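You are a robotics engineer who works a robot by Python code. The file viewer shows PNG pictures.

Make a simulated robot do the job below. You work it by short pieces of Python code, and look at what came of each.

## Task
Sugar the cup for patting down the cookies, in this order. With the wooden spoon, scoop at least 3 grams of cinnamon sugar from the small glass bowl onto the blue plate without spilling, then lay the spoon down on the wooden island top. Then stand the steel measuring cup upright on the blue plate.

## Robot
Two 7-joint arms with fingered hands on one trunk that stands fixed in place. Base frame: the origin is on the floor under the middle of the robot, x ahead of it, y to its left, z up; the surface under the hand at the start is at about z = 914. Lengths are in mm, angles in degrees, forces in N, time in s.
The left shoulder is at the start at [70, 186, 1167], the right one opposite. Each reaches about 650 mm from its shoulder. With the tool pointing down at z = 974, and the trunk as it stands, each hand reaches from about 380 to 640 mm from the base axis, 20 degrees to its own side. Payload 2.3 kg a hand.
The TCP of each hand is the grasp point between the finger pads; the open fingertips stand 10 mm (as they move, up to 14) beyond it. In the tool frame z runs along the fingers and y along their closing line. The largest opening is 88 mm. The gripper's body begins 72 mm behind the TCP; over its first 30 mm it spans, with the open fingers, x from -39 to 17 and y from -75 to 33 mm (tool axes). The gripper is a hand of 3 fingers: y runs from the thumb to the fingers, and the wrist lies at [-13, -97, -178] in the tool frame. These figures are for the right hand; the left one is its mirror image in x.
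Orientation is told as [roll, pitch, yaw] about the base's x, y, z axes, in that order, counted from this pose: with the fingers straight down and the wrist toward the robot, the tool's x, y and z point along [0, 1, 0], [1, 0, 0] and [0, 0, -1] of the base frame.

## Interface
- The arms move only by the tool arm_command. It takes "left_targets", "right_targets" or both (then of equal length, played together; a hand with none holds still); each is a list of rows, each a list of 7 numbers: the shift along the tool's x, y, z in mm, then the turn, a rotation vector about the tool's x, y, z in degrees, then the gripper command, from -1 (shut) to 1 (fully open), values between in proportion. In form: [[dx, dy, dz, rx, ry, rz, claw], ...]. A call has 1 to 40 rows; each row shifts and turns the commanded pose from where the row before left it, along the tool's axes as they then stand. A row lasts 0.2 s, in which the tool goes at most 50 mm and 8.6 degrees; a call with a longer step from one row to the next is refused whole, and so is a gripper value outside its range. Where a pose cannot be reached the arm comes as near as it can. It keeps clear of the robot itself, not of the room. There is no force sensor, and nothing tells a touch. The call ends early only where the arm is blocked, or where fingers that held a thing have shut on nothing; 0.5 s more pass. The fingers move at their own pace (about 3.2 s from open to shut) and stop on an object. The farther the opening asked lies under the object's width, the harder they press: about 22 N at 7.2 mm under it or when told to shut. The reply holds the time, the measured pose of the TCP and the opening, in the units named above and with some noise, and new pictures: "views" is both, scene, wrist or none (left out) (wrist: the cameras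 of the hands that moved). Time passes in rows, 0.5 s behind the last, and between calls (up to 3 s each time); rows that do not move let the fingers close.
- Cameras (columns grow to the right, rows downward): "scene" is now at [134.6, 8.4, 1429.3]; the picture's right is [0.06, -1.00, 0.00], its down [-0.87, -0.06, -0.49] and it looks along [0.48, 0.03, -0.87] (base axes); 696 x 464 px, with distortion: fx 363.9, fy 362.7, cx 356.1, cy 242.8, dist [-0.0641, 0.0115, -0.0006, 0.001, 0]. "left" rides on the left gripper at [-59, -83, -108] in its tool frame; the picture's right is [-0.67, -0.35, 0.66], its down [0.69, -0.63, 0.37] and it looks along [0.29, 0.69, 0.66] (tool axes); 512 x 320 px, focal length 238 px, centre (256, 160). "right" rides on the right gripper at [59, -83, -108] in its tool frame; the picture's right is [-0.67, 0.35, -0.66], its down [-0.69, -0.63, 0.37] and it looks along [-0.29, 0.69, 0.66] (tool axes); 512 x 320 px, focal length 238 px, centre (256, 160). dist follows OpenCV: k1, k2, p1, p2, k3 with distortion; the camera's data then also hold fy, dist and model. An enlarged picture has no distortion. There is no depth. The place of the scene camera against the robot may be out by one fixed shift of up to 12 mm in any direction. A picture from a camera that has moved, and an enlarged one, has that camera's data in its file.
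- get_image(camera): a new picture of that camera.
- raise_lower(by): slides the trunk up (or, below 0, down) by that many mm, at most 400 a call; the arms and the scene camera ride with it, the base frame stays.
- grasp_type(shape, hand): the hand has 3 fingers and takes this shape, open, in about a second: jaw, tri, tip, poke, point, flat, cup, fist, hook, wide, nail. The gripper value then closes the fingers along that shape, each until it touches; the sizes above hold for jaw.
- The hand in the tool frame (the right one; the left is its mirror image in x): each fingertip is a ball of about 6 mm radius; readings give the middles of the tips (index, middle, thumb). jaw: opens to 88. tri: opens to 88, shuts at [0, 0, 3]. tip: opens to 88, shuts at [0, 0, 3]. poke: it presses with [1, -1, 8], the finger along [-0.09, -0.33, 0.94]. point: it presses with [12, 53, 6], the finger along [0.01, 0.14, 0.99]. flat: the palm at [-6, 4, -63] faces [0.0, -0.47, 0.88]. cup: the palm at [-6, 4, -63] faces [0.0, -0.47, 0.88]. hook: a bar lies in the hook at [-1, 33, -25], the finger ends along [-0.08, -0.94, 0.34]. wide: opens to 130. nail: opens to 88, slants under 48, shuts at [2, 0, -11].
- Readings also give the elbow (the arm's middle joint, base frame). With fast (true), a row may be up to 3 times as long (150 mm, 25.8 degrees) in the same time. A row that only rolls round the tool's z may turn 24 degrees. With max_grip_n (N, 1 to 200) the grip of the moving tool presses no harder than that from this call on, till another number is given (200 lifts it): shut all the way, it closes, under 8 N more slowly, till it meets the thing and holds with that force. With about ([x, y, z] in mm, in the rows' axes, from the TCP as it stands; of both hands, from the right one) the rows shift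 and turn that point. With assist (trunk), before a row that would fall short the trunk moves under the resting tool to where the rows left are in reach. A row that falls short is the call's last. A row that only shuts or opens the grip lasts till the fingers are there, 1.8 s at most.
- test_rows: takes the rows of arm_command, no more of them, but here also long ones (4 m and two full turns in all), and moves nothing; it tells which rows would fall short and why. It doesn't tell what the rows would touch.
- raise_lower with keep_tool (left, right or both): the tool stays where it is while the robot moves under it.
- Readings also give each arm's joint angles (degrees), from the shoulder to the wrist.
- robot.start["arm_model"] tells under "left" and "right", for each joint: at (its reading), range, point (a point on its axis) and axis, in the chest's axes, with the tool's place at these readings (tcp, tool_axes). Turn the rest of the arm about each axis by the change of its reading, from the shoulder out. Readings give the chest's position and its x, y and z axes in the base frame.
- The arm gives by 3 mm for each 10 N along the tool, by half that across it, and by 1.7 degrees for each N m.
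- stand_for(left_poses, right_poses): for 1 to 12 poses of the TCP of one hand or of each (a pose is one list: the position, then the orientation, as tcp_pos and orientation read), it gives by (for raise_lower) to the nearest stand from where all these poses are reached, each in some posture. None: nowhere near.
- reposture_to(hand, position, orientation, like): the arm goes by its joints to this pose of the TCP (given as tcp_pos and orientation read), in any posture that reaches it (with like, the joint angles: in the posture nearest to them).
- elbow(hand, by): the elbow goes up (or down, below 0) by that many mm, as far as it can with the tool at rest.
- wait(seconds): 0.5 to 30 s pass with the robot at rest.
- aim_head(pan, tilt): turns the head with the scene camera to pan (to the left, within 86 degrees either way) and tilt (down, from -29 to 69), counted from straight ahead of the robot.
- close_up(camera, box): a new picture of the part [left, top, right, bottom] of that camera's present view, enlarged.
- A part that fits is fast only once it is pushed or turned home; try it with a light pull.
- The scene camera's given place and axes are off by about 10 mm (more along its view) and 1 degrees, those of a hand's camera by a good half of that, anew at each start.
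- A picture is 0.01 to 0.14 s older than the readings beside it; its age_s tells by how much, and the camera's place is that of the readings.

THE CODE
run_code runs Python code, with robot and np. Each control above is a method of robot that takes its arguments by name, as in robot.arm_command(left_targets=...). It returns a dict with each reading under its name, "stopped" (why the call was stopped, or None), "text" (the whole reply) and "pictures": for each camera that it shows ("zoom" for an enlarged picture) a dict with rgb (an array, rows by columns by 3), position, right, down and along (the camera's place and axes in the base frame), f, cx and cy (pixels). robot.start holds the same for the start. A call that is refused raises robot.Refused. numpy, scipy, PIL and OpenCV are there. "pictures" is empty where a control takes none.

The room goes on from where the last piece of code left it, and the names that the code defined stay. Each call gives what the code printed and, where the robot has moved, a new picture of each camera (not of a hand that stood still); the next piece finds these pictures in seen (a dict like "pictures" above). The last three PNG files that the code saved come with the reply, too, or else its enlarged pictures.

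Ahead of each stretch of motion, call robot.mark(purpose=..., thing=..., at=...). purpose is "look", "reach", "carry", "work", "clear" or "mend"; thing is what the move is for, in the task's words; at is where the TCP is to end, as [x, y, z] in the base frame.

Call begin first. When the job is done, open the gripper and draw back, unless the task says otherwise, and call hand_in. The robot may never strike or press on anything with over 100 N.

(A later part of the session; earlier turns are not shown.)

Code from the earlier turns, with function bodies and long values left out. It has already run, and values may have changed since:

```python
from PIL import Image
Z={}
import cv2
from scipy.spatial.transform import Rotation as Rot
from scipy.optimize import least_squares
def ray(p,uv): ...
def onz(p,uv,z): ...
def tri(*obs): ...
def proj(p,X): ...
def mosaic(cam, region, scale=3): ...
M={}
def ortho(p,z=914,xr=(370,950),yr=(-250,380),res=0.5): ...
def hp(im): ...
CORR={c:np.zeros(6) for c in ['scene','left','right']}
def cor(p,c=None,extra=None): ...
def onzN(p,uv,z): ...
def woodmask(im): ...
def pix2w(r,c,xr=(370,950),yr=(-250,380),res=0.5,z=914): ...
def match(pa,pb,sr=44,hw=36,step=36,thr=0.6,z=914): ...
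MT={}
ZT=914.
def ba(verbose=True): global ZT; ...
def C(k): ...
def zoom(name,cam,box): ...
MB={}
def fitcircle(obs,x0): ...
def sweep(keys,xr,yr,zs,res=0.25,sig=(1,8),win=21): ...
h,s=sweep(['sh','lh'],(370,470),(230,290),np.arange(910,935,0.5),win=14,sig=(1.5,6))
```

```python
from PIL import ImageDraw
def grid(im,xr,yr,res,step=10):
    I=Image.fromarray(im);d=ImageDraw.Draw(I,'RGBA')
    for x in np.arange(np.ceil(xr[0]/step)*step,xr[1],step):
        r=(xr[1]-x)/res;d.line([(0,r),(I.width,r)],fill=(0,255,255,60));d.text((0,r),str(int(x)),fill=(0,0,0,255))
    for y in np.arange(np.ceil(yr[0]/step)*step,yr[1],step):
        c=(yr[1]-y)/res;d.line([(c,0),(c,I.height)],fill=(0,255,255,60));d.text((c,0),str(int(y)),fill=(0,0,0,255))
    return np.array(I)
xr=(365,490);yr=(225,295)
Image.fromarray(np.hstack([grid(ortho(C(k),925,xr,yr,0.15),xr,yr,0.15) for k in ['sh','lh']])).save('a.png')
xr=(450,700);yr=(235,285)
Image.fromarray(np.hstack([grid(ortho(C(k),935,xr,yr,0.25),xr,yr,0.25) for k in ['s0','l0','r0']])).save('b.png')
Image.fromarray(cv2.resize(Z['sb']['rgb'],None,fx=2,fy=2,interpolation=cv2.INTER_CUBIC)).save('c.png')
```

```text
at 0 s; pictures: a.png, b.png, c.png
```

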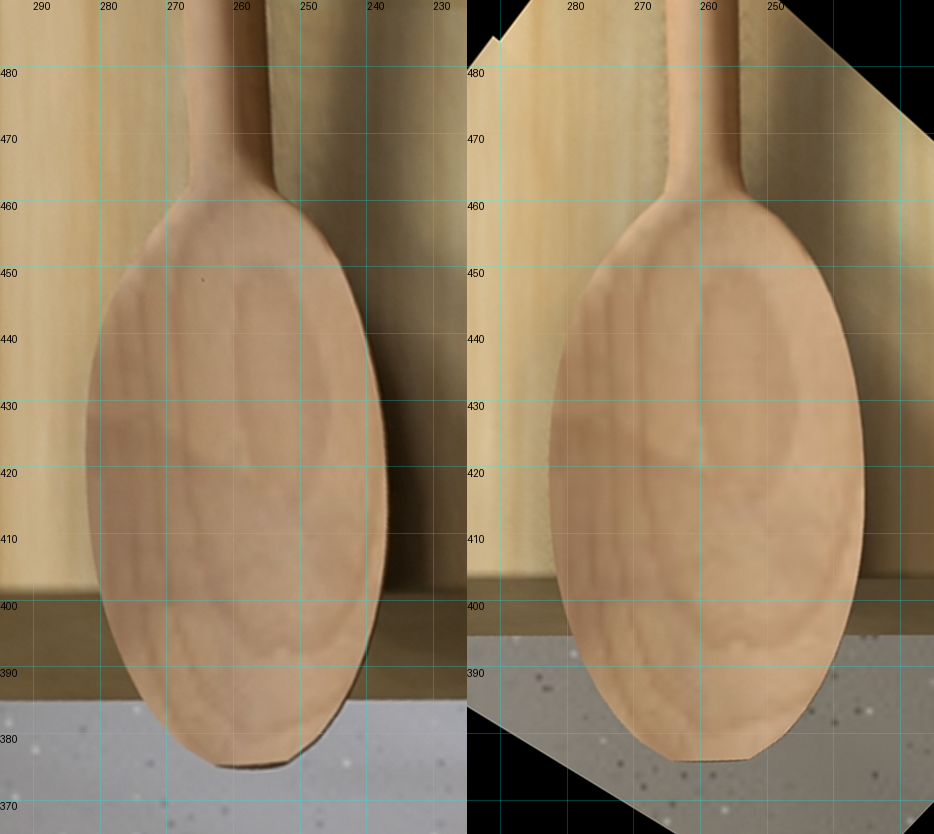

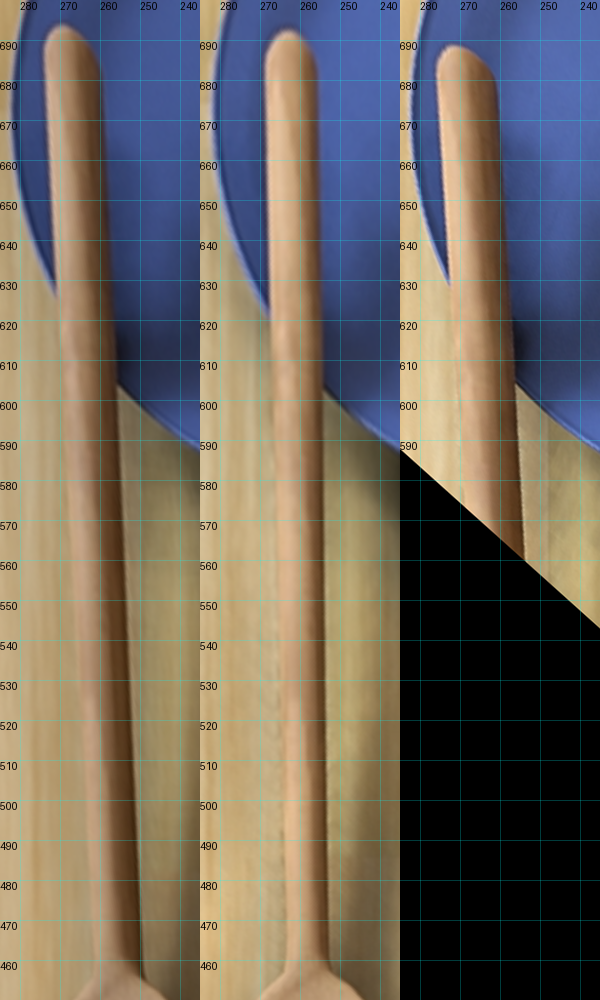

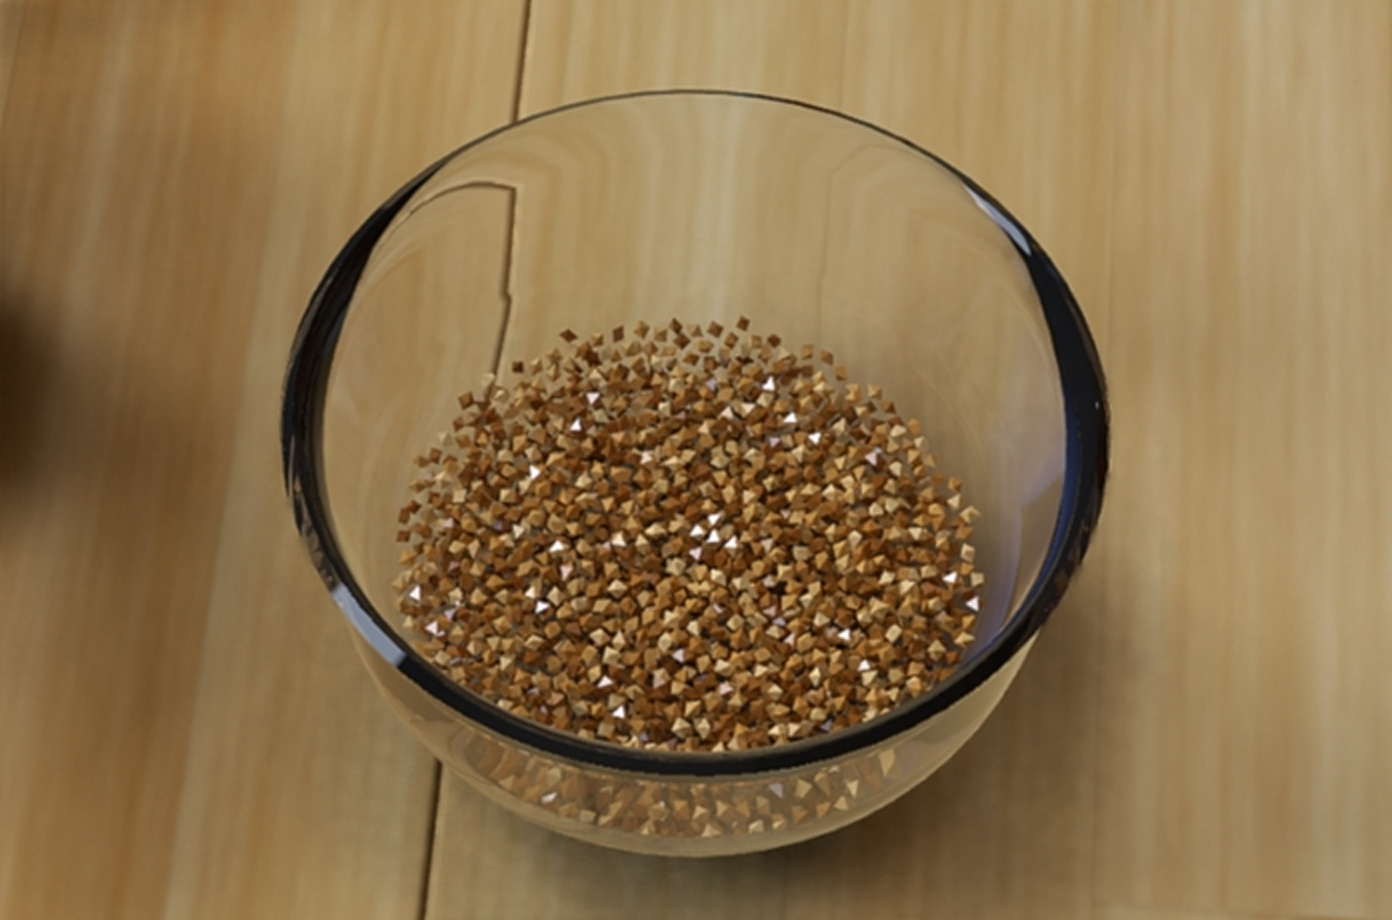

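```python
def plane(k,a,b):
    o=C(k)['position'];n=np.cross(np.array(a)-o,np.array(b)-o);n/=np.linalg.norm(n);return n,n@o
PL=[plane('s0',(470,257.2,935),(680,266.6,935)),plane('l0',(470,258.4,935),(680,262.1,935)),plane('r0',(580,262.2,935),(680,268.2,935))]
for x in (377,462,500,520,540,600,675):
    A=np.array([n[1:] for n,d in PL]);b=np.array([d-n[0]*x for n,d in PL])
    print(x,np.linalg.lstsq(A,b,rcond=None)[0].round(1),np.linalg.solve(A[:2],b[:2]).round(1))
sil=[('sb',np.array([(355,640),(400,722),(450,778),(520,822),(600,848),(690,857),(800,843),(880,812),(950,765),(1000,705),(1035,640)])/2),('lb',np.array([(150,460),(200,492),(260,518),(330,533),(400,533),(470,523),(519,511)],float))]
BC=np.array([465.4,23.5])
for z in range(916,969,4):
    print(z,[np.linalg.norm(onzN(C(k),uv,z)[:,:2]-BC,axis=1).min().round(1) for k,uv in sil])
print('sugar',*fitcircle([('sb',np.array([(675,324),(742,323),(567,335),(465,400),(403,535),(405,610),(975,580),(955,483),(888,406),(826,357)])/2),('rb',[(310,125),(210,152),(125,232),(115,325),(190,410),(270,423),(355,400),(450,295),(450,230),(423,166)])],[465,23,934,38]))
AM=robot.start['arm_model']
CH={'p':np.array(robot.start['chest position']),'R':np.array(robot.start['chest axes']).T}
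def fk(q,hand='left',dz=0,full=False):
    m=AM[hand];R=np.eye(3);t=np.zeros(3);pts=[];axs=[]
    for i in range(7):
        a=np.array(m['axis'][i]);a=a/np.linalg.norm(a);p=np.array(m['point'][i])
        pts.append(R@p+t);axs.append(R@a)
        th=np.radians(q[i]-m['at'][i]);K=np.array([[0,-a[2],a[1]],[a[2],0,-a[0]],[-a[1],a[0],0]])
        Ri=np.eye(3)+np.sin(th)*K+(1-np.cos(th))*K@K
        t=t+R@(p-Ri@p);R=R@Ri
    o=CH['p']+[0,0,dz]
    P=CH['R']@(R@np.array(m['tcp'])+t)+o;RT=CH['R']@R@np.array(m['tool_axes']).T
    if full: return P,RT,np.array(pts)@CH['R'].T+o,np.array(axs)@CH['R'].T
    return P,RT
def ik(P,R,q0,hand='left',dz=0,it=60):
    q=np.array(q0,float);rg=np.array(AM[hand]['range'])
    for _ in range(it):
        p,r,pts,axs=fk(q,hand,dz,True)
        e=np.r_[P-p,200*Rot.from_matrix(R@r.T).as_rotvec()]
        if np.linalg.norm(e)<0.2: break
        J=np.vstack([np.cross(axs,p-pts).T,200*axs.T])
        dq=np.degrees(J.T@np.linalg.solve(J@J.T+100*np.eye(6),e))
        lock=((q<=rg[:,0]+1e-6)&(dq<0))|((q>=rg[:,1]-1e-6)&(dq>0))
        if lock.any():
            J[:,lock]=0;dq=np.degrees(J.T@np.linalg.solve(J@J.T+100*np.eye(6),e))
        dq*=min(1,15/max(abs(dq).max(),1e-9));q=np.clip(q+dq,rg[:,0],rg[:,1])
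    return q,np.linalg.norm(e)
print(fk(robot.start['left_joint angles'],full=True))
```

```text
377 [258.6 921.4] [258.1 924.2]
462 [259.1 928.9] [258.8 930.9]
500 [259.4 932.3] [259.1 933.9]
520 [259.5 934.1] [259.2 935.5]
540 [259.6 935.8] [259.4 937. ]
600 [260.  941.1] [259.8 941.7]
675 [260.4 947.8] [260.4 947.6]
916 [np.float64(36.4), np.float64(36.9)]
920 [np.float64(38.6), np.float64(38.8)]
924 [np.float64(40.8), np.float64(40.5)]
928 [np.float64(43.1), np.float64(42.2)]
932 [np.float64(45.3), np.float64(43.9)]
936 [np.float64(47.4), np.float64(45.2)]
940 [np.float64(48.0), np.float64(46.6)]
944 [np.float64(48.7), np.float64(48.1)]
948 [np.float64(49.5), np.float64(49.3)]
952 [np.float64(50.4), np.float64(50.4)]
956 [np.float64(51.2), np.float64(51.6)]
960 [np.float64(52.2), np.float64(52.8)]
964 [np.float64(53.2), np.float64(54.2)]
968 [np.float64(54.4), np.float64(55.6)]
sugar [463.9  23.9 937.4  39. ] [-0.4  0.6  1.1  0.8 -0.3 -0.   0.1 -0.3 -1.6 -0.6  0.6 -1.  -0.8 -0.6  0.7  0.8  0.5 -0.  -0.9  1.5]
(array([ 368.02048683,  259.36976037, 1225.98210618]), array([[-0.00096065,  1.00003177,  0.00202478],
       [ 1.00000585,  0.00098904,  0.00221002],
       [ 0.00221747,  0.0020224 , -1.00003721]]), array([[  69.75303   ,  132.67457   , 1168.23442   ],
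       [  69.77490359,  186.37480001, 1168.21091007],
       [  96.54855587,  246.63717827, 1187.2138176 ],
       [ 170.40647125,  376.83472757, 1248.79566994],
       [ 209.76567942,  355.55657782, 1304.46052956],
       [ 270.82178502,  271.47444215, 1403.66673097],
       [ 303.99984637,  271.62286663, 1359.79705834]]), array([[-0.00040943, -1.00000264,  0.        ],
       [-0.57931384,  0.00020135,  0.81511759],
       [-0.39046336, -0.87788379, -0.27726155],
       [ 0.77812883, -0.15375757, -0.60900875],
       [-0.42486235,  0.58526553, -0.69062664],
       [ 0.48685352,  0.79090073,  0.37076684],
       [-0.60347234, -0.00236281,  0.79739369]]))
at 0 s; pictures: none, as the robot has not moved
```

```python
R0=np.array([[0,1,0],[1,0,0],[0,0,-1]],float).T
def rpy2R(o): return Rot.from_euler('xyz',o,degrees=True).as_matrix()@R0
def R2rpy(R): return Rot.from_matrix(R@R0.T).as_euler('xyz',degrees=True)
def rx(a): return Rot.from_euler('x',a,degrees=True).as_matrix()
def ry(a): return Rot.from_euler('y',a,degrees=True).as_matrix()
def rz(a): return Rot.from_euler('z',a,degrees=True).as_matrix()
def SR(az,th,roll=0): return rz(az)@ry(-th)@rx(roll)   # spoon axes: u (tip->handle), v, n
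def grasp(s,phi,psi):
    G=rx(-psi)@ry(-phi)@np.diag([1.,-1,-1]); return np.array([s,0,0.]),G
def tool(tip,RS,g): return np.array(tip)+RS@g[0],RS@g[1]
q0=np.array(robot.start['left_joint angles'])
p_,r_,pts_,_=fk(q0,full=True);WL=r_.T@(pts_[5]-np.array(robot.start['left_tcp_pos']));SH=pts_[1];print(WL,SH)
qq=q0.copy()
for e in (2,10,20,30,40):
    qq[3]=e;pp=fk(qq,full=True)[2];print(e,np.linalg.norm(pp[5]-pp[1]))
WL=np.array([13,-97,-178.])
def keys(g):
    K={'pick':tool((376.5,258.6,922.5),SR(0.4,4.9),g)}
    for az in (0,25):
        d=np.array([np.cos(np.radians(az)),np.sin(np.radians(az)),0]);b=np.r_[BC,0]
        K[f'in{az}']=tool(b+22*d+[0,0,925],SR(az,65),g);K[f'out{az}']=tool(b-42*d+[0,0,980],SR(az,0),g)
    for az in (60,90):
        d=np.array([np.cos(np.radians(az)),np.sin(np.radians(az)),0])
        for th in (0,25,55): K[f'pl{az}_{th}']=tool((640,175,945 if th==0 else 930),SR(az,th),g)
    K['lay']=tool((420,240,923),SR(14,0),g)
    return K
for s,phi,psi in [(130,20,10),(130,25,20),(135,30,20),(140,35,20),(130,30,30),(120,25,25),(120,20,20)]:
    g=grasp(s,phi,psi)
    print(s,phi,psi,{k:(int(np.linalg.norm((P+R@WL-SH)[:2])),int((P+R@WL-SH)[2])) for k,(P,R) in keys(g).items()})
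```

```text
[   9.67230092 -102.40844154 -180.16125481] [  69.77490359  186.37480001 1168.21091007]
2 440.85554079305626
10 442.4570839786826
20 441.4324839681508
30 437.0535754016671
40 429.35383585795336
130 20 10 {'pick': (423, -87), 'in0': (316, -105), 'out0': (436, -35), 'in25': (281, -105), 'out25': (379, -35), 'pl60_0': (516, -70), 'pl60_25': (470, -65), 'pl60_55': (422, -84), 'pl90_0': (450, -70), 'pl90_25': (444, -65), 'pl90_55': (453, -84), 'lay': (443, -92)}
130 25 20 {'pick': (423, -116), 'in0': (334, -130), 'out0': (420, -64), 'in25': (282, -130), 'out25': (355, -64), 'pl60_0': (490, -99), 'pl60_25': (451, -98), 'pl60_55': (410, -112), 'pl90_0': (425, -99), 'pl90_25': (422, -98), 'pl90_55': (428, -112), 'lay': (434, -121)}
135 30 20 {'pick': (414, -123), 'in0': (335, -141), 'out0': (411, -70), 'in25': (284, -141), 'out25': (348, -70), 'pl60_0': (485, -105), 'pl60_25': (449, -107), 'pl60_55': (411, -123), 'pl90_0': (426, -105), 'pl90_25': (424, -107), 'pl90_55': (430, -123), 'lay': (425, -127)}
140 35 20 {'pick': (406, -131), 'in0': (338, -152), 'out0': (402, -77), 'in25': (288, -152), 'out25': (342, -77), 'pl60_0': (481, -112), 'pl60_25': (448, -117), 'pl60_55': (414, -134), 'pl90_0': (428, -112), 'pl90_25': (426, -117), 'pl90_55': (433, -134), 'lay': (416, -134)}
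130 30 30 {'pick': (422, -150), 'in0': (357, -157), 'out0': (405, -97), 'in25': (293, -157), 'out25': (335, -97), 'pl60_0': (468, -132), 'pl60_25': (439, -133), 'pl60_55': (407, -143), 'pl90_0': (407, -132), 'pl90_25': (405, -133), 'pl90_55': (409, -143), 'lay': (425, -154)}
120 25 25 {'pick': (421, -131), 'in0': (341, -145), 'out0': (410, -78), 'in25': (282, -145), 'out25': (342, -78), 'pl60_0': (475, -113), 'pl60_25': (441, -114), 'pl60_55': (404, -128), 'pl90_0': (414, -113), 'pl90_25': (411, -114), 'pl90_55': (417, -128), 'lay': (428, -135)}
120 20 20 {'pick': (428, -111), 'in0': (331, -124), 'out0': (425, -60), 'in25': (279, -124), 'out25': (359, -60), 'pl60_0': (492, -95), 'pl60_25': (451, -91), 'pl60_55': (408, -106), 'pl90_0': (424, -95), 'pl90_25': (420, -91), 'pl90_55': (427, -106), 'lay': (440, -117)}
at 0 s; pictures: none, as the robot has not moved
```

```python
def grasp2(s,phi,psi):
    G=rx(psi)@ry(-phi)@np.diag([-1.,1,-1]); return np.array([s,0,0.]),G
def rowto(Pa,Ra,Pb,Rb,g): return [float(v) for v in np.r_[Ra.T@(Pb-Pa),Rot.from_matrix(Ra.T@Rb).as_rotvec(degrees=True),g]]
Pc=np.array(robot.start['left_tcp_pos']);Rc=rpy2R(robot.start['left_orientation'])
def pose(P,R): return [float(v) for v in np.r_[P,R2rpy(R)].round(1)]
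for nm,g in [('o1',grasp(135,25,15)),('o1b',grasp(135,20,10)),('o2',grasp2(135,15,15))]:
    P,R=tool((376.5,258.6,922.5),SR(0.4,4.9),g)
    print(nm,pose(P,R))
    print(robot.test_rows(left_targets=[rowto(Pc,Rc,P+[0,0,80],R,0)])['text'])
    print(robot.stand_for(left_poses=[pose(P,R)])['text'])
    sg=1 if nm!='o2' else -1
    for x in (630,640,650,660):
        P,R=tool((x,180,940),SR(90*sg,25),g);print(x,np.linalg.norm((P+R@WL-SH)[:2]).round(),robot.stand_for(left_poses=[pose(P,R)])['text'])
```

```text
o1 [511.0, 259.5, 934.0, 30.1, -14.9, -90.9]
left hand would fall short: row 1 (row 1: joint 7 at its end (1 is at the shoulder); short by 174.0 mm and 63.0 degrees; another posture of the arm reaches the last pose; with assist the robot looks for a place from which the rows are in reach)
left fingertips at the last pose, as now bent (base frame): [[506.0, 210.0, 1023.0], [518.0, 210.0, 1029.0], [511.0, 306.0, 1001.0]]
by: None
630 423.0 by: None
640 433.0 by: None
650 443.0 by: None
660 453.0 by: None
o1b [511.0, 259.5, 934.0, 25.0, -10.0, -90.5]
left hand would fall short: row 1 (row 1: joint 7 at its end (1 is at the shoulder); short by 175.0 mm and 64.0 degrees; another posture of the arm reaches the last pose; with assist the robot looks for a place from which the rows are in reach)
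left fingertips at the last pose, as now bent (base frame): [[506.0, 209.0, 1019.0], [519.0, 209.0, 1024.0], [510.0, 307.0, 1005.0]]
by: None
630 435.0 by: None
640 445.0 by: None
650 455.0 by: None
660 465.0 by: None
o2 [511.0, 259.5, 934.0, -20.1, -14.9, 91.7]
every row is in reach
left fingertips at the last pose, as now bent (base frame): [[514.0, 306.0, 1027.0], [501.0, 308.0, 1022.0], [512.0, 210.0, 1000.0]]
by: -100.0
630 423.0 by: None
640 433.0 by: None
650 443.0 by: None
660 453.0 by: None
at 0 s; pictures: scene
```

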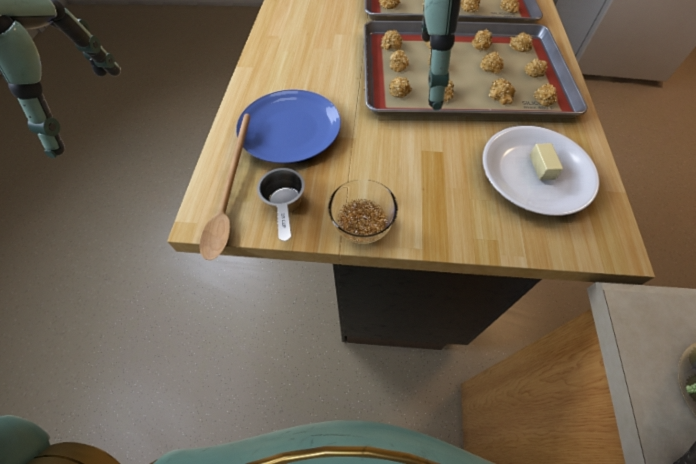

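```python
import time
t0=time.time()
for nm,g,sg in [('o1',grasp(135,25,15),1),('o2',grasp2(135,15,15),-1)]:
    for x in (600,610,620,630,640,650,660):
        P,R=tool((x,180,940),SR(90*sg,25),g);w=P+R@WL-SH
        tr=robot.test_rows(left_targets=[rowto(Pc,Rc,P+[0,0,-w[2]],R,0)])
        q,e=ik(P+[0,0,-w[2]],R,q0,it=200)
        print(nm,x,np.linalg.norm(w[:2]).round(),w[2].round(),robot.stand_for(left_poses=[pose(P,R)])['text'],'|',tr['text'].split('\n')[0][:200],'|',q.round(),round(e,1))
print(tr.keys(), time.time()-t0)
```

```text
o1 600 393.0 -75.0 by: -100.0 | every row is in reach | [  95.   32.   80.   67.   27.   69. -146.] 0.2
o1 610 403.0 -75.0 by: -100.0 | every row is in reach | [  95.   29.   80.   60.   28.   66. -148.] 0.0
o1 620 413.0 -75.0 by: -100.0 | every row is in reach | [  94.   26.   81.   54.   28.   63. -150.] 0.0
o1 630 423.0 -75.0 by: None | every row is in reach | [  93.   22.   81.   46.   30.   59. -152.] 0.2
o1 640 433.0 -75.0 by: None | every row is in reach | [  92.   17.   81.   35.   31.   54. -155.] 0.1
o1 650 443.0 -75.0 by: None | every row is in reach | [  91.    6.   83.   12.   36.   44. -164.] 0.9
o1 660 453.0 -75.0 by: None | left hand would fall short: row 1 (row 1: the arm is stretched; short by 13.0 mm and 2.0 degrees; no clear posture reaches the last pose from here; it does with the tool turned by [3.0, -19.0, -23.0]  | [  92.    3.   30.    7.   89.   38. -164.] 12.9
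o2 600 393.0 -71.0 by: -100.0 | every row is in reach | [  84.   29.  101.   67.   69.   33. -120.] 0.1
o2 610 403.0 -71.0 by: -100.0 | every row is in reach | [  84.   26.  102.   61.   73.   32. -126.] 0.2
o2 620 413.0 -71.0 by: -100.0 | every row is in reach | [  84.   23.  103.   54.   78.   32. -133.] 0.0
o2 630 423.0 -71.0 by: None | every row is in reach | [  84.   19.  105.   46.   83.   32. -141.] 0.1
o2 640 433.0 -71.0 by: None | every row is in reach | [  85.   14.  108.   35.   88.   33. -152.] 0.1
o2 650 443.0 -71.0 by: None | every row is in reach | [  87.    3.  118.   13.   95.   36. -172.] 0.8
o2 660 453.0 -71.0 by: None | left hand would fall short: row 1 (row 1: joint 7 at its end (1 is at the shoulder); short by 12.0 mm and 1.0 degrees; no clear posture reaches the last pose from here; it does with the tool turned by | [  85.    5.  116.   19.   93.   34. -165.] 30.8
dict_keys(['stopped', 'text', 'left hand would fall short', 'left fingertips at the last pose, as now bent (base frame)', 'pictures']) 2.137441873550415
at 0 s; pictures: scene
```

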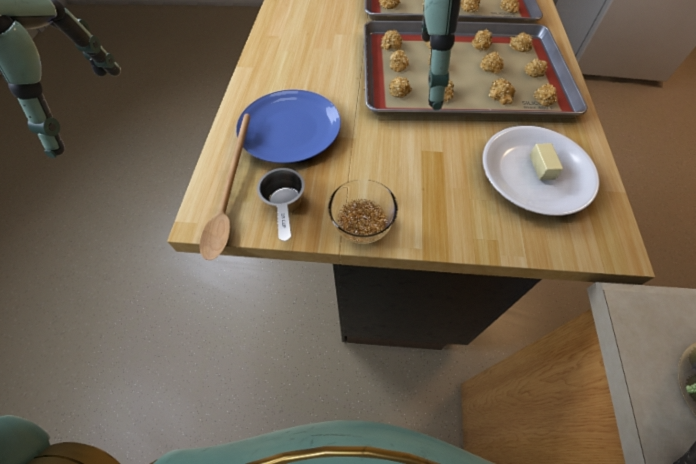

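```python
from scipy.spatial.transform import Slerp, RotationSpline
from scipy.interpolate import CubicSpline, PchipInterpolator
G=grasp2(126,12,14)
TIP0=np.array([376.5,258.5,922.6]);RS0=SR(0.4,4.85)
Pg,Rg=tool(TIP0,RS0,G);print('grasp',pose(Pg,Rg))
def dvec(az): return np.array([np.cos(np.radians(az)),np.sin(np.radians(az)),0])
def torows(poses,P,R):
    rows=[]
    for p,r,g in poses:
        rows.append(rowto(P,R,p,r,g));P,R=p,r
    return rows
b=np.r_[BC,0]
for az in (-80,-90,-105):
    d=dvec(az)
    ch=[(Pg+[0,0,60],Rg),(Pg,Rg),(Pg+[0,0,70],Rg),tool((440,150,1010),SR(-45,25),G),tool(b+15*d+[0,0,985],SR(az,60),G),tool(b+20*d+[0,0,924],SR(az,66),G),tool(b-22*d+[0,0,922],SR(az,38),G),tool(b-46*d+[0,0,960],SR(az,10),G),tool(b-46*d+[0,0,990],SR(az,0),G),
    tool((636,200,985),SR(-95,0),G),tool((636,200,945),SR(-95,0),G),tool((636,180,932),SR(-90,28),G),tool((636,170,932),SR(-88,58),G),tool((480,250,1010),SR(-45,20),G),tool((411,303,980),SR(0,0),G),tool((411,303,925),SR(0,-1),G)]
    print(az,robot.test_rows(left_targets=torows([(p,r,0) for p,r in ch],Pc,Rc))['text'])
    q=q0.copy();P,R=Pc,Rc
    for p,r in ch:
        sl=Slerp([0,1],Rot.from_matrix([R,r]))
        for t in np.linspace(0.1,1,10): q,e=ik(P+(p-P)*t,sl(t).as_matrix(),q)
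        P,R=p,r
        if az==-90: print(pose(p,r),q.round(),round(e,1),np.linalg.norm(p+r@WL-SH).round(),fk(q,full=True)[2][3].round())
```

```text
grasp [502.0, 259.4, 933.3, -17.0, -13.9, 91.6]
-80 left hand would fall short: row 13 (row 13: joint 7 at its end (1 is at the shoulder); short by 29.0 mm and 16.0 degrees; another posture of the arm reaches the last pose; with assist the robot looks for a place from which the rows are in reach)
left fingertips at the last pose, as now bent (base frame): [[541.0, 350.0, 934.0], [528.0, 352.0, 931.0], [536.0, 254.0, 910.0]]
-90 left hand would fall short: row 14, 15, 16 (row 14: the arm would meet the robot's body; short by 26.0 mm and 14.0 degrees; another posture of the arm reaches the last pose; with assist the robot looks for a place from which the rows are in reach)
left fingertips at the last pose, as now bent (base frame): [[541.0, 350.0, 934.0], [528.0, 352.0, 931.0], [536.0, 254.0, 910.0]]
[502.0, 259.4, 993.3, -17.0, -13.9, 91.6] [ 88.  26.  84.  74.  44. 111. -42.] 0.1 379.0 [ 286.  265. 1158.]
[502.0, 259.4, 933.3, -17.0, -13.9, 91.6] [ 80.  23.  81.  69.  41. 104. -38.] 0.1 389.0 [ 285.  256. 1128.]
[502.0, 259.4, 1003.3, -17.0, -13.9, 91.6] [ 89.  26.  84.  75.  45. 112. -43.] 0.1 378.0 [ 286.  266. 1163.]
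[520.7, 69.3, 1063.2, -37.7, -12.7, 51.0] [ 94.  22.  86. 102.  32.  94. -41.] 0.0 313.0 [ 290.  251. 1181.]
[465.4, -54.5, 1094.1, -72.7, -6.9, 12.2] [ 77.  34.  93. 114.   4.  41. -28.] 0.0 280.0 [ 267.  297. 1125.]
[465.4, -47.7, 1039.1, -78.6, -5.6, 12.8] [ 59.  34.  99. 108. -18.  33. -18.] 0.0 297.0 [ 244.  297. 1066.]
[465.4, -53.8, 999.6, -50.8, -11.0, 8.7] [ 79.  28.  81. 108.   7.  48. -41.] 0.0 296.0 [ 278.  274. 1126.]
[465.4, -54.6, 981.9, -22.3, -13.8, 2.5] [ 94.  14.  72. 102.  31.  62. -61.] 0.0 314.0 [ 297.  219. 1177.]
[465.4, -56.5, 990.0, -12.0, -14.0, 0.0] [ 99.   7.  71.  97.  41.  67. -69.] 0.0 326.0 [ 298.  193. 1196.]
[625.0, 74.5, 985.0, -12.0, -14.0, -5.0] [  91.   11.   72.   40.   88.   28. -144.] 0.1 429.0 [ 298.  210. 1163.]
[625.0, 74.5, 945.0, -12.0, -14.0, -5.0] [  84.    8.   72.   33.   89.   24. -148.] 0.2 435.0 [ 297.  198. 1138.]
[636.0, 68.7, 991.2, -40.7, -12.3, 6.7] [  79.   13.   96.   30.  111.   23. -168.] 0.1 437.0 [ 294.  217. 1126.]
[638.3, 103.3, 1038.9, -70.8, -7.4, 13.9] [  63.   17.  147.   38.   99.   33. -172.] 9.6 443.0 [ 276.  243. 1084.]
[563.7, 166.3, 1053.1, -32.6, -13.1, 49.9] [ 67.  30. 124.  94.  15.  88. -80.] 0.0 334.0 [ 265.  285. 1098.]
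[537.0, 303.0, 980.0, -12.0, -14.0, 90.0] [ 72.  18. 120.  48.   8. 103. -73.] 0.1 420.0 [ 287.  237. 1111.]
[537.0, 303.0, 922.8, -11.0, -14.0, 89.8] [ 68.  13. 119.  36.   7.  93. -69.] 0.2 433.0 [ 285.  217. 1094.]
-105 every row is in reach
left fingertips at the last pose, as now bent (base frame): [[541.0, 350.0, 934.0], [528.0, 352.0, 931.0], [536.0, 254.0, 910.0]]
at 0 s; pictures: scene
```

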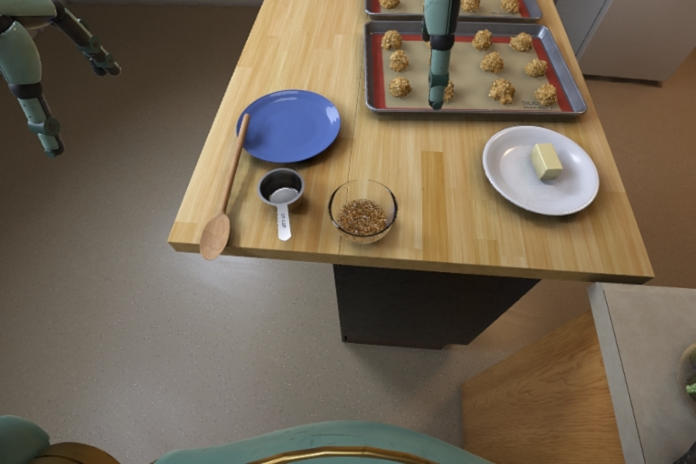

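```python
CUR={'P':Pc.copy(),'R':Rc.copy(),'g':1.0}
def claw(w): return -1+2*w/88
def path(way,vmax=38,wmax=7,nmin=3,start=None,ease=True):
    st=start or (CUR['P'],CUR['R'],CUR['g'])
    W=[st]+list(way)
    Ps=np.array([w[0] for w in W],float);Rs=Rot.from_matrix([w[1] for w in W]);gs=[w[2] for w in W]
    seg=[max(np.linalg.norm(Ps[i+1]-Ps[i])/vmax,np.degrees((Rs[i].inv()*Rs[i+1]).magnitude())/wmax,1e-3) for i in range(len(W)-1)]
    t=np.r_[0,np.cumsum(seg)]
    fp=PchipInterpolator(t,Ps);ref=Rs[len(W)//2]
    fr=PchipInterpolator(t,(Rs*ref.inv()).as_rotvec())
    tt=np.linspace(0,t[-1],600);PP=fp(tt);RR=Rot.from_rotvec(fr(tt))*ref
    c=np.r_[0,np.cumsum(np.maximum(np.linalg.norm(np.diff(PP,axis=0),axis=1)/vmax,np.degrees((RR[:-1].inv()*RR[1:]).magnitude())/wmax)+1e-9)]
    n=nmin
    while True:
        k=np.arange(n);w=np.minimum(1,np.minimum(k+0.7,n-k-0.3)/3) if ease else np.ones(n)
        if w.sum()>=c[-1]: break
        n+=1
    ts=np.interp(np.cumsum(w)/w.sum()*c[-1],c,tt)
    return [(fp(x),(Rot.from_rotvec(fr(x))*ref).as_matrix(),float(np.interp(x,t,gs))) for x in ts]
def test(poses):
    r=robot.test_rows(left_targets=torows(poses,CUR['P'],CUR['R']));print(len(poses),'rows:',r['text'].split('\n')[0]);return 'every row' in r['text']
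LOG=[]
def go(poses,**kw):
    global last
    r=robot.arm_command(left_targets=torows(poses,CUR['P'],CUR['R']),**kw);last=r;LOG.append(r)
    CUR.update(P=np.array(poses[-1][0]),R=poses[-1][1],g=poses[-1][2])
    print(r['text']);print('stopped',r['stopped'],'aim',pose(CUR['P'],CUR['R']))
    return r
pre=Pg+[0,0,55]
ps=path([(pre+[-8,0,45],Rg,claw(36)),(pre,Rg,claw(34))])
if test(ps):
    robot.mark(purpose='reach',thing='wooden spoon',at=[float(v) for v in Pg.round()])
    go(ps)
```

```text
19 rows: every row is in reach
t: 5.0
left_tcp_pos: [501.7, 257.5, 989.1]
left_orientation: [-17.0, -14.1, 91.7]
left_finger_gap: 34.0
left_shape: jaw
left_fingertips: [[-5.1, 23.1, 3.0], [8.6, 23.1, 3.4], [0.8, -22.8, 2.3]]
left_joint angles: [109.6, 16.5, 44.7, 76.7, 76.5, 91.2, -28.3]
left_elbow: [289.2, 232.5, 1228.5]
right_tcp_pos: [454.0, -37.4, 1219.6]
right_orientation: [-0.1, 0.0, -0.1]
right_finger_gap: 87.7
right_shape: jaw
right_fingertips: [[4.5, 49.0, 1.3], [-8.2, 50.2, 3.3], [-0.1, -49.6, 1.4]]
right_joint angles: [162.9, -10.4, 21.2, 69.9, -13.6, -56.8, 28.3]
right_elbow: [155.1, -139.5, 1372.5]
left joints allow a turn about the tool's z of: [200.0, -40.0]
trunk travel left (down, up): [-725.0, 115.0]
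chest position: [6.6, 1.5, 1166.7]
chest axes: [[1.0, 0.0, -0.0052], [0.0, 1.0, -0.0011], [0.0052, 0.0011, 1.0]]
head pan, tilt: [3.7, 60.7]
stopped None aim [502.0, 259.4, 988.3, -17.0, -13.9, 91.6]
at 5 s; pictures: scene, left
```

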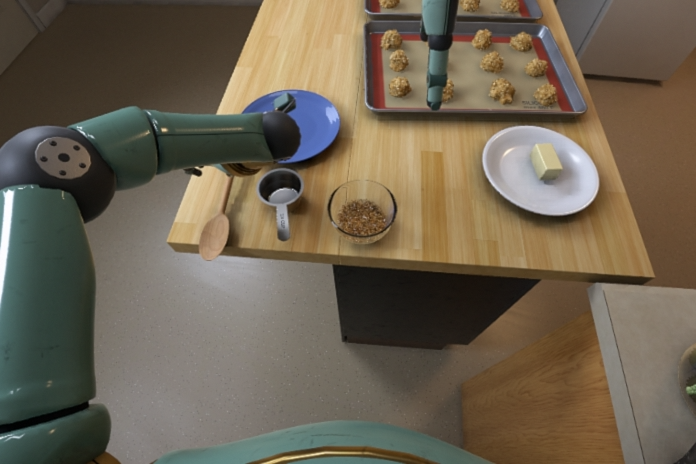

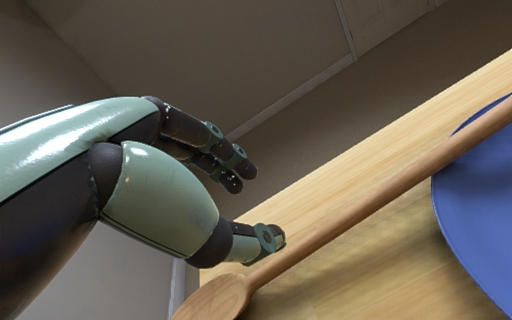

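```python
M['l1']=mosaic('left',[150,40,512,320],2.5)
M['r1']=mosaic('right',[0,0,340,320],3)
M['s1']=mosaic('scene',[150,0,696,300],3)
Z.pop('l1');Z.pop('r1');Z.pop('s1')
def spoonpts():
    a=np.linspace(0,2*np.pi,40);head=np.stack([43-43*np.cos(a),23.3*np.sin(a),0*a],1)
    u=np.linspace(86,299,15);return np.vstack([head,np.stack([u,0*u,0*u],1)])
SP=spoonpts()
def circ(c,z,r,n=60):
    a=np.linspace(0,2*np.pi,n);return np.stack([c[0]+r*np.cos(a),c[1]+r*np.sin(a),np.full(n,z)],1)
def draw(p,sets,name,scale=1):
    im=cv2.resize(p['rgb'],None,fx=scale,fy=scale,interpolation=cv2.INTER_CUBIC)
    for X,col in sets:
        X=np.atleast_2d(X);X=X[(X-p['position'])@p['along']>10]
        if len(X)==0: continue
        for u,v in (proj(p,X)+0.5)*scale-0.5:
            if abs(u)<1e4 and abs(v)<1e4: cv2.circle(im,(int(round(u)),int(round(v))),2,col,-1)
    Image.fromarray(im).save(name)
def meas(r=None):
    r=r or last;return np.array(r['left_tcp_pos']),rpy2R(r['left_orientation'])
Pm,Rm=meas()
sets=[(TIP0+SP@RS0.T,(255,0,0)),(circ((671.1,181.8),935.9,99.4,120),(0,255,0)),(Pm+np.array(last['left_fingertips'])@Rm.T,(255,255,0)),(np.array([[x,340.5,ZT] for x in range(408,800,10)]),(0,255,255))]
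draw(C('l1'),sets,'a.png');draw(C('r1'),sets,'b.png');draw(C('s1'),sets,'c.png')
for k in ['l1','r1','s1']: print(k,M[k]['position'],M[k]['along'])
```

```text
l1 [ 529.3  149.4 1086.3] [-0.1045  0.845  -0.5243]
r1 [ 372.6   22.3 1328.8] [ 0.6937 -0.2863 -0.6609]
s1 [ 136.3    6.7 1429.1] [ 0.4831  0.0304 -0.875 ]
at 5 s; pictures: a.png, b.png, c.png
```

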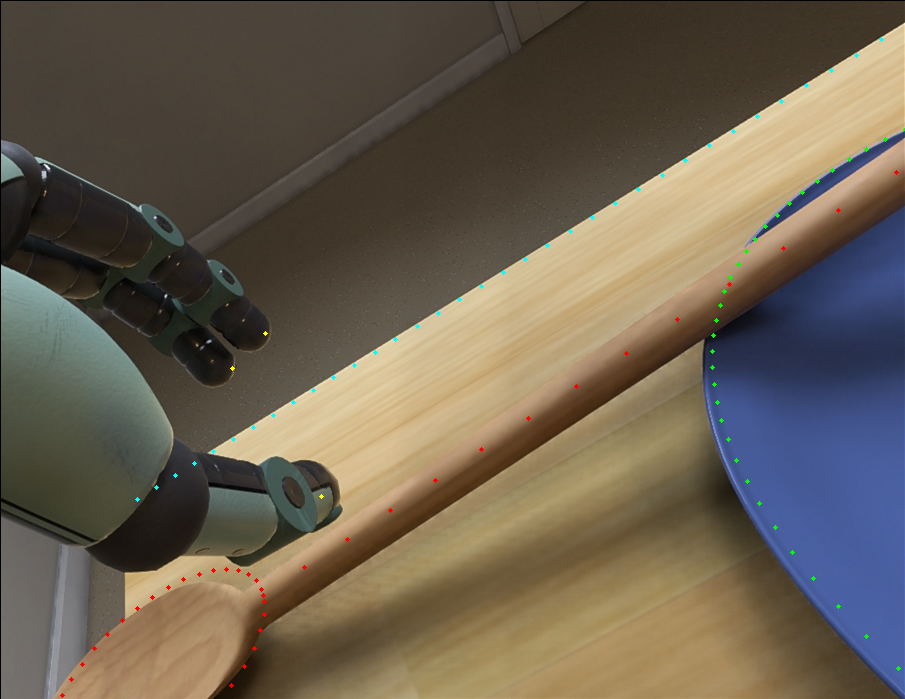

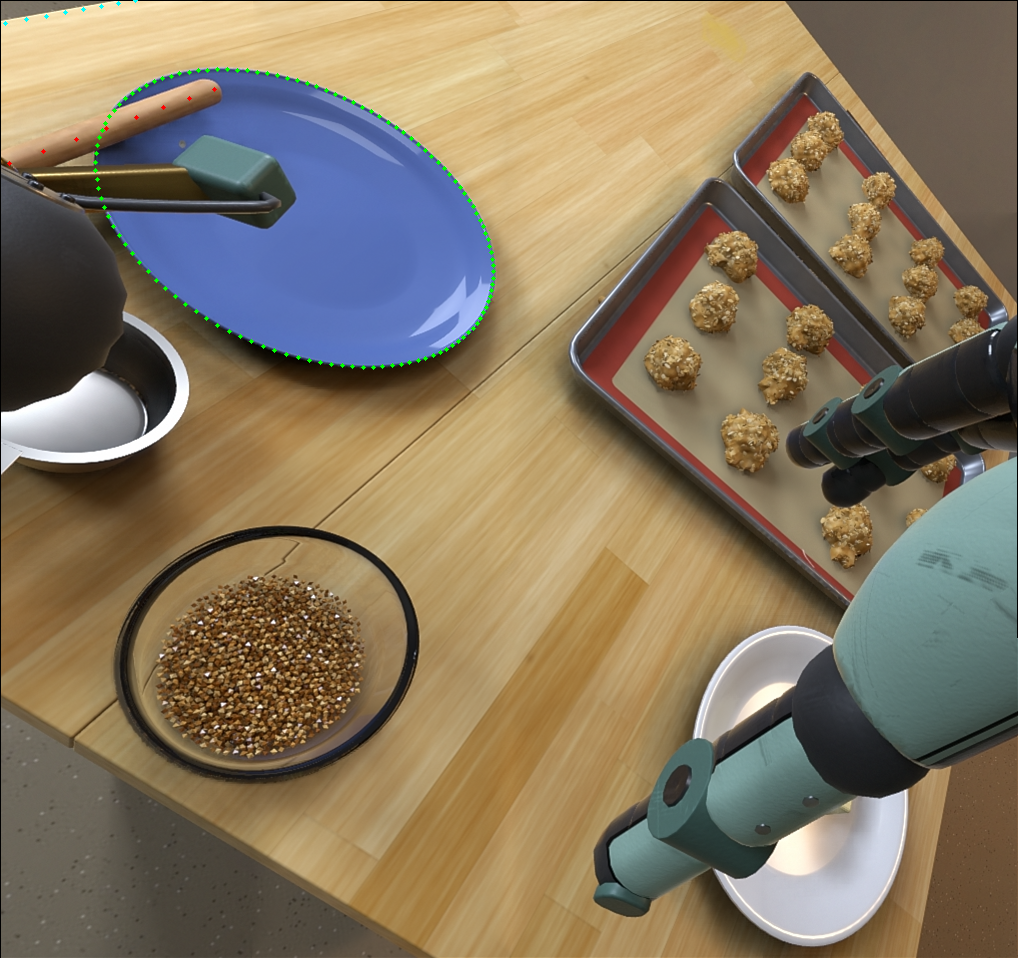

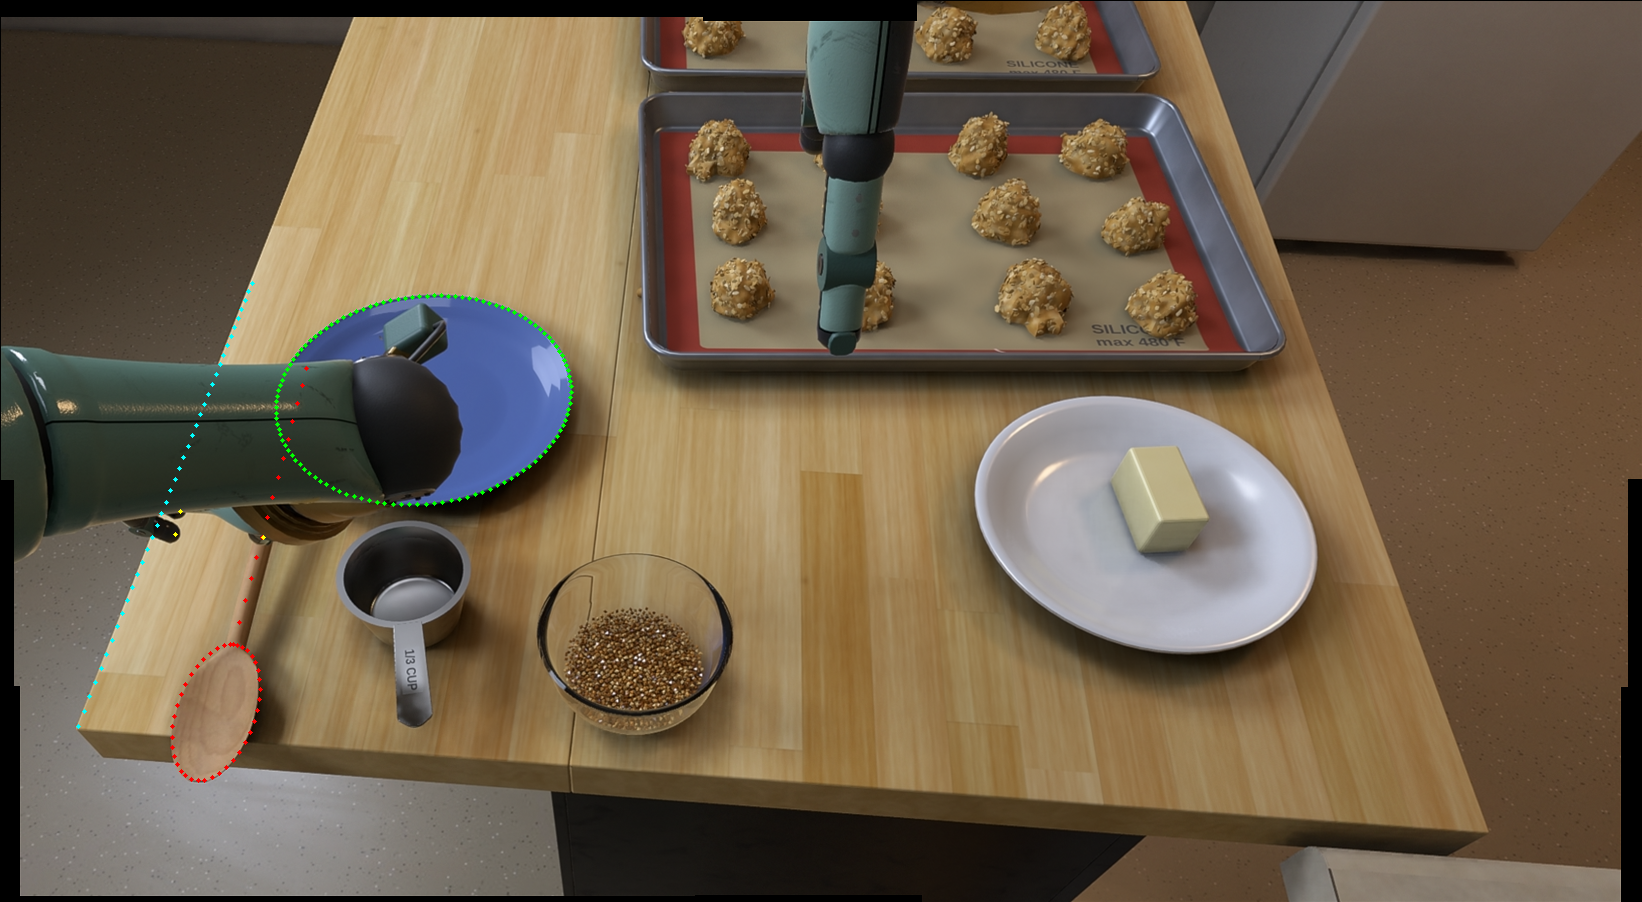

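```python
for a,b in [('s0','l1'),('l0','l1')]:
    MT[a,b]=match(M[a],M[b],sr=20,hw=24,step=14,thr=0.55);print(len(MT[a,b]))
for a,b in [('s0','s1'),('r0','r1')]:
    MT[a,b]=match(M[a],M[b],sr=10,hw=30,step=40,thr=0.6);print(len(MT[a,b]))
def tips(r,h): return np.array(r[h+'_tcp_pos'])+np.array(r[h+'_fingertips'])@rpy2R(r[h+'_orientation']).T
PT=[('l1',tips(last,'left')[0],(249,330),1.5),('l1',tips(last,'left')[1],(212,365),1.5),('l0',tips(robot.start,'left')[0],(203,441),1.5),('l0',tips(robot.start,'left')[1],(165,482),1.5),
('r0',tips(robot.start,'right')[0],(808,446),1.5),('r0',tips(robot.start,'right')[1],(845,484),1.5),('s1',tips(last,'left')[1],(170,533),1.5)]
def ba():
    global ZT
    cams=['scene','left','right'];ks=list(M)
    def res(x,show=False):
        Cc={c:x[6*i:6*i+6] for i,c in enumerate(cams)};z=x[18];r=[]
        E={k:x[19+6*i:25+6*i] for i,k in enumerate(ks)}
        V={k:cor(M[k],Cc[M[k]['cam']],E[k]) for k in M}
        for (a,b),m in MT.items():
            if len(m)==0: continue
            d=(onzN(V[a],m[:,:2],z)-onzN(V[b],m[:,2:4],z))[:,:2]
            if show: print(a,b,len(m),np.median(abs(d),0).round(2))
            d=(d/[0.8,0.3]).ravel();r.append(np.sign(d)*np.sqrt(np.log1p(d*d)))
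        for k,X,uv,sg in PT:
            d=(proj(V[k],X)[0]-uv)*((X-V[k]['position'])@V[k]['along'])/V[k]['f'];r.append(d/sg)
            if show: print(k,d.round(1))
        r.append(Cc['scene']/[7,7,10,.7,.7,.7]);r.append(Cc['left']/[3,3,4,.4,.4,.4]);r.append(Cc['right']/[3,3,4,.4,.4,.4]);r.append([(z-914)/1.5])
        for k in ks: r.append(E[k]/[.3,.3,.3,.08,.08,.08])
        return np.concatenate(r)
    x0=np.concatenate([CORR['scene'],CORR['left'],CORR['right'],[ZT]]+[M[k].get('extra',np.zeros(6)) for k in ks])
    s=least_squares(res,x0,max_nfev=30)
    for i,c in enumerate(cams): CORR[c]=s.x[6*i:6*i+6]
    for i,k in enumerate(ks): M[k]['extra']=s.x[19+6*i:25+6*i]
    ZT=s.x[18];print({c:CORR[c].round(2) for c in cams},ZT);res(s.x,True)
    print({k:M[k]['extra'].round(2) for k in ks})
ba()
Z0=list(Z)
for k in Z0: Z[k]['extra']=M[k[0]+'0']['extra']
BOWL_OBS=[('s2',[(340,74),(250,93),(200,127),(161,220),(515,225),(470,127),(420,92),(335,367),(240,340),(440,338)]),
 ('rb',[(320,40),(200,68),(100,137),(549,235),(500,115),(420,58),(500,360),(400,432)]),
 ('lb',[(500,49),(400,61),(300,93),(200,146),(160,456),(250,481),(360,489),(480,474)])]
PLATE_OBS=[('s4',[(385,52),(250,79),(122,235),(200,363),(350,400),(500,365),(612,210),(540,93)]),
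 ('l3',[(293,38),(200,70),(120,200),(150,266),(280,254),(350,185),(371,110),(350,60)]),
 ('r2',[(160,27),(330,165),(300,211),(240,225),(150,199),(85,147)]),('l1',[(703,375),(730,478),(800,600),(820,178)])]
CUP_OBS=[('s3',[(490,38),(420,62),(381,128),(410,177),(455,192),(540,172),(578,108),(550,57)]),
 ('l0',[(655,363),(595,382),(560,440),(580,483),(630,497),(685,478),(722,420),(700,375)]),
 ('r0',[(50,296),(130,318),(188,390),(160,440),(70,464)])]
print(fitcircle(BOWL_OBS,[460,20,965,53])[0],fitcircle(PLATE_OBS,[670,170,935,100]),fitcircle(CUP_OBS,[500,160,955,38])[0])
def plane_px(k,a,b):
    o,d1=ray(C(k),a);o,d2=ray(C(k),b);n=np.cross(d1,d2);n/=np.linalg.norm(n);return n,n@o
sets=[(TIP0+SP@RS0.T,(255,0,0)),(Pm+np.array(last['left_fingertips'])@Rm.T,(255,255,0))]
draw(C('l1'),sets,'a.png')
xr=(370,700);yr=(225,295)
Image.fromarray(np.hstack([grid(ortho(C(k),930,xr,yr,0.3),xr,yr,0.3) for k in ['s0','l0','l1']])).save('b.png')
```

```text
92
88
264
218
{'scene': array([-0.78, -7.41,  9.45,  0.25, -0.4 , -1.03]), 'left': array([ 4.32,  3.37,  8.43,  0.18, -0.2 , -0.  ]), 'right': array([-0.65,  3.4 ,  1.87, -0.02, -0.28,  0.39])} 915.791867670383
s0 l0 456 [0.11 0.03]
s0 r0 559 [0.09 0.02]
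l0 r0 377 [0.1  0.03]
s0 l1 92 [0.19 0.05]
l0 l1 88 [0.18 0.05]
s0 s1 264 [0.1  0.02]
r0 r1 218 [0.09 0.01]
l1 [0.9 0.5]
l1 [1.9 0.6]
l0 [-1.4 -0.1]
l0 [-0.4 -0.1]
r0 [1.2 0.7]
r0 [-0.9 -0.2]
s1 [ 0.8 -0.7]
{'s0': array([-0.01,  0.1 ,  0.06,  0.01, -0.  , -0.01]), 'l0': array([-0.09, -0.08, -0.01,  0.04, -0.03,  0.05]), 'r0': array([-0.02,  0.06, -0.06,  0.  , -0.  ,  0.01]), 'l1': array([ 0.13,  0.11,  0.06, -0.04,  0.02, -0.05]), 'r1': array([ 0.02, -0.03,  0.07, -0.  , -0.01,  0.01]), 's1': array([ 0.01, -0.11, -0.05, -0.01, -0.  , -0.01])}
[464.8  23.7 967.7  53. ] (array([669. , 181. , 935.8,  98.9]), array([ 0.3,  1. , -0.4, -0.2,  0.2,  0.9,  0.2,  0.1, -0.2, -0.6, -0.9,  0.4, -0.2,  0.1, -0.2, -0.3, -0.4,  1. , -0.8, -0.2, -0.9,  0. ,  0. , -0. ,  1.1,  0.1])) [503.2 160.4 953.8  38.7]
at 5 s; pictures: a.png, b.png
```

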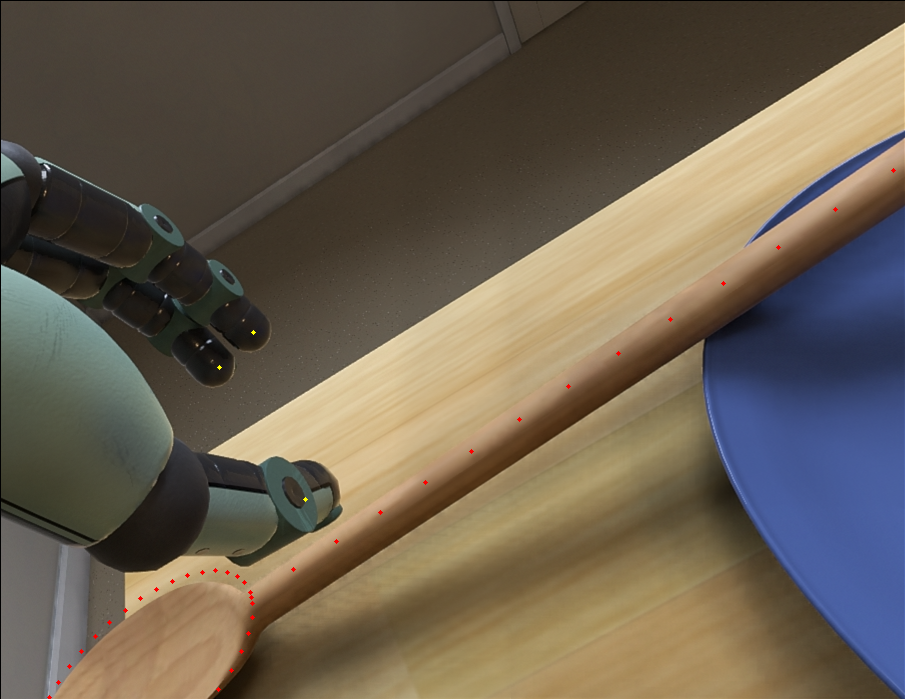

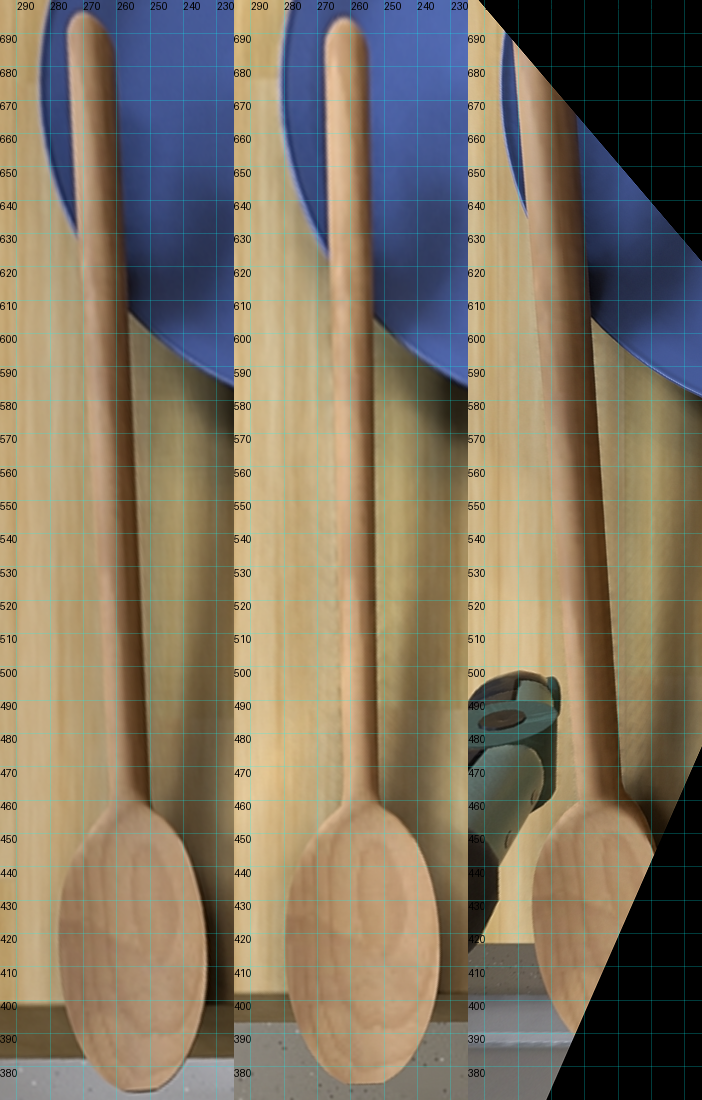

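```python
Pg=np.array([502,259.2,931.4])
ps=path([(Pg,Rg,claw(28))],vmax=20)
ps+=[(Pg,Rg,claw(28)),(Pg,Rg,-1),(Pg,Rg,-1)]
if test(ps): go(ps)
```

```text
9 rows: every row is in reach
t: 8.7
left_tcp_pos: [502.1, 258.5, 931.1]
left_orientation: [-16.9, -14.1, 91.7]
left_finger_gap: 4.2
left_shape: jaw
left_fingertips: [[-4.1, 1.3, 2.0], [9.3, 1.1, 2.3], [1.0, -2.3, -1.2]]
left_joint angles: [100.4, 14.1, 42.4, 72.0, 73.4, 86.6, -23.6]
left_elbow: [293.0, 226.8, 1191.4]
right_tcp_pos: [454.1, -37.5, 1219.7]
right_orientation: [-0.1, 0.0, -0.1]
right_finger_gap: 87.7
right_shape: jaw
right_fingertips: [[4.5, 49.0, 1.3], [-8.2, 50.2, 3.3], [-0.1, -49.6, 1.4]]
right_joint angles: [163.0, -10.4, 21.2, 70.0, -13.6, -56.7, 28.3]
right_elbow: [155.1, -139.5, 1372.5]
left joints allow a turn about the tool's z of: [200.0, -40.0]
trunk travel left (down, up): [-725.0, 115.0]
chest position: [6.8, 1.5, 1166.6]
chest axes: [[1.0, 0.0, -0.0054], [0.0, 1.0, -0.0011], [0.0054, 0.0011, 1.0]]
head pan, tilt: [3.7, 60.7]
stopped None aim [502.0, 259.2, 931.4, -17.0, -13.9, 91.6]
at 9 s; pictures: scene, left
```

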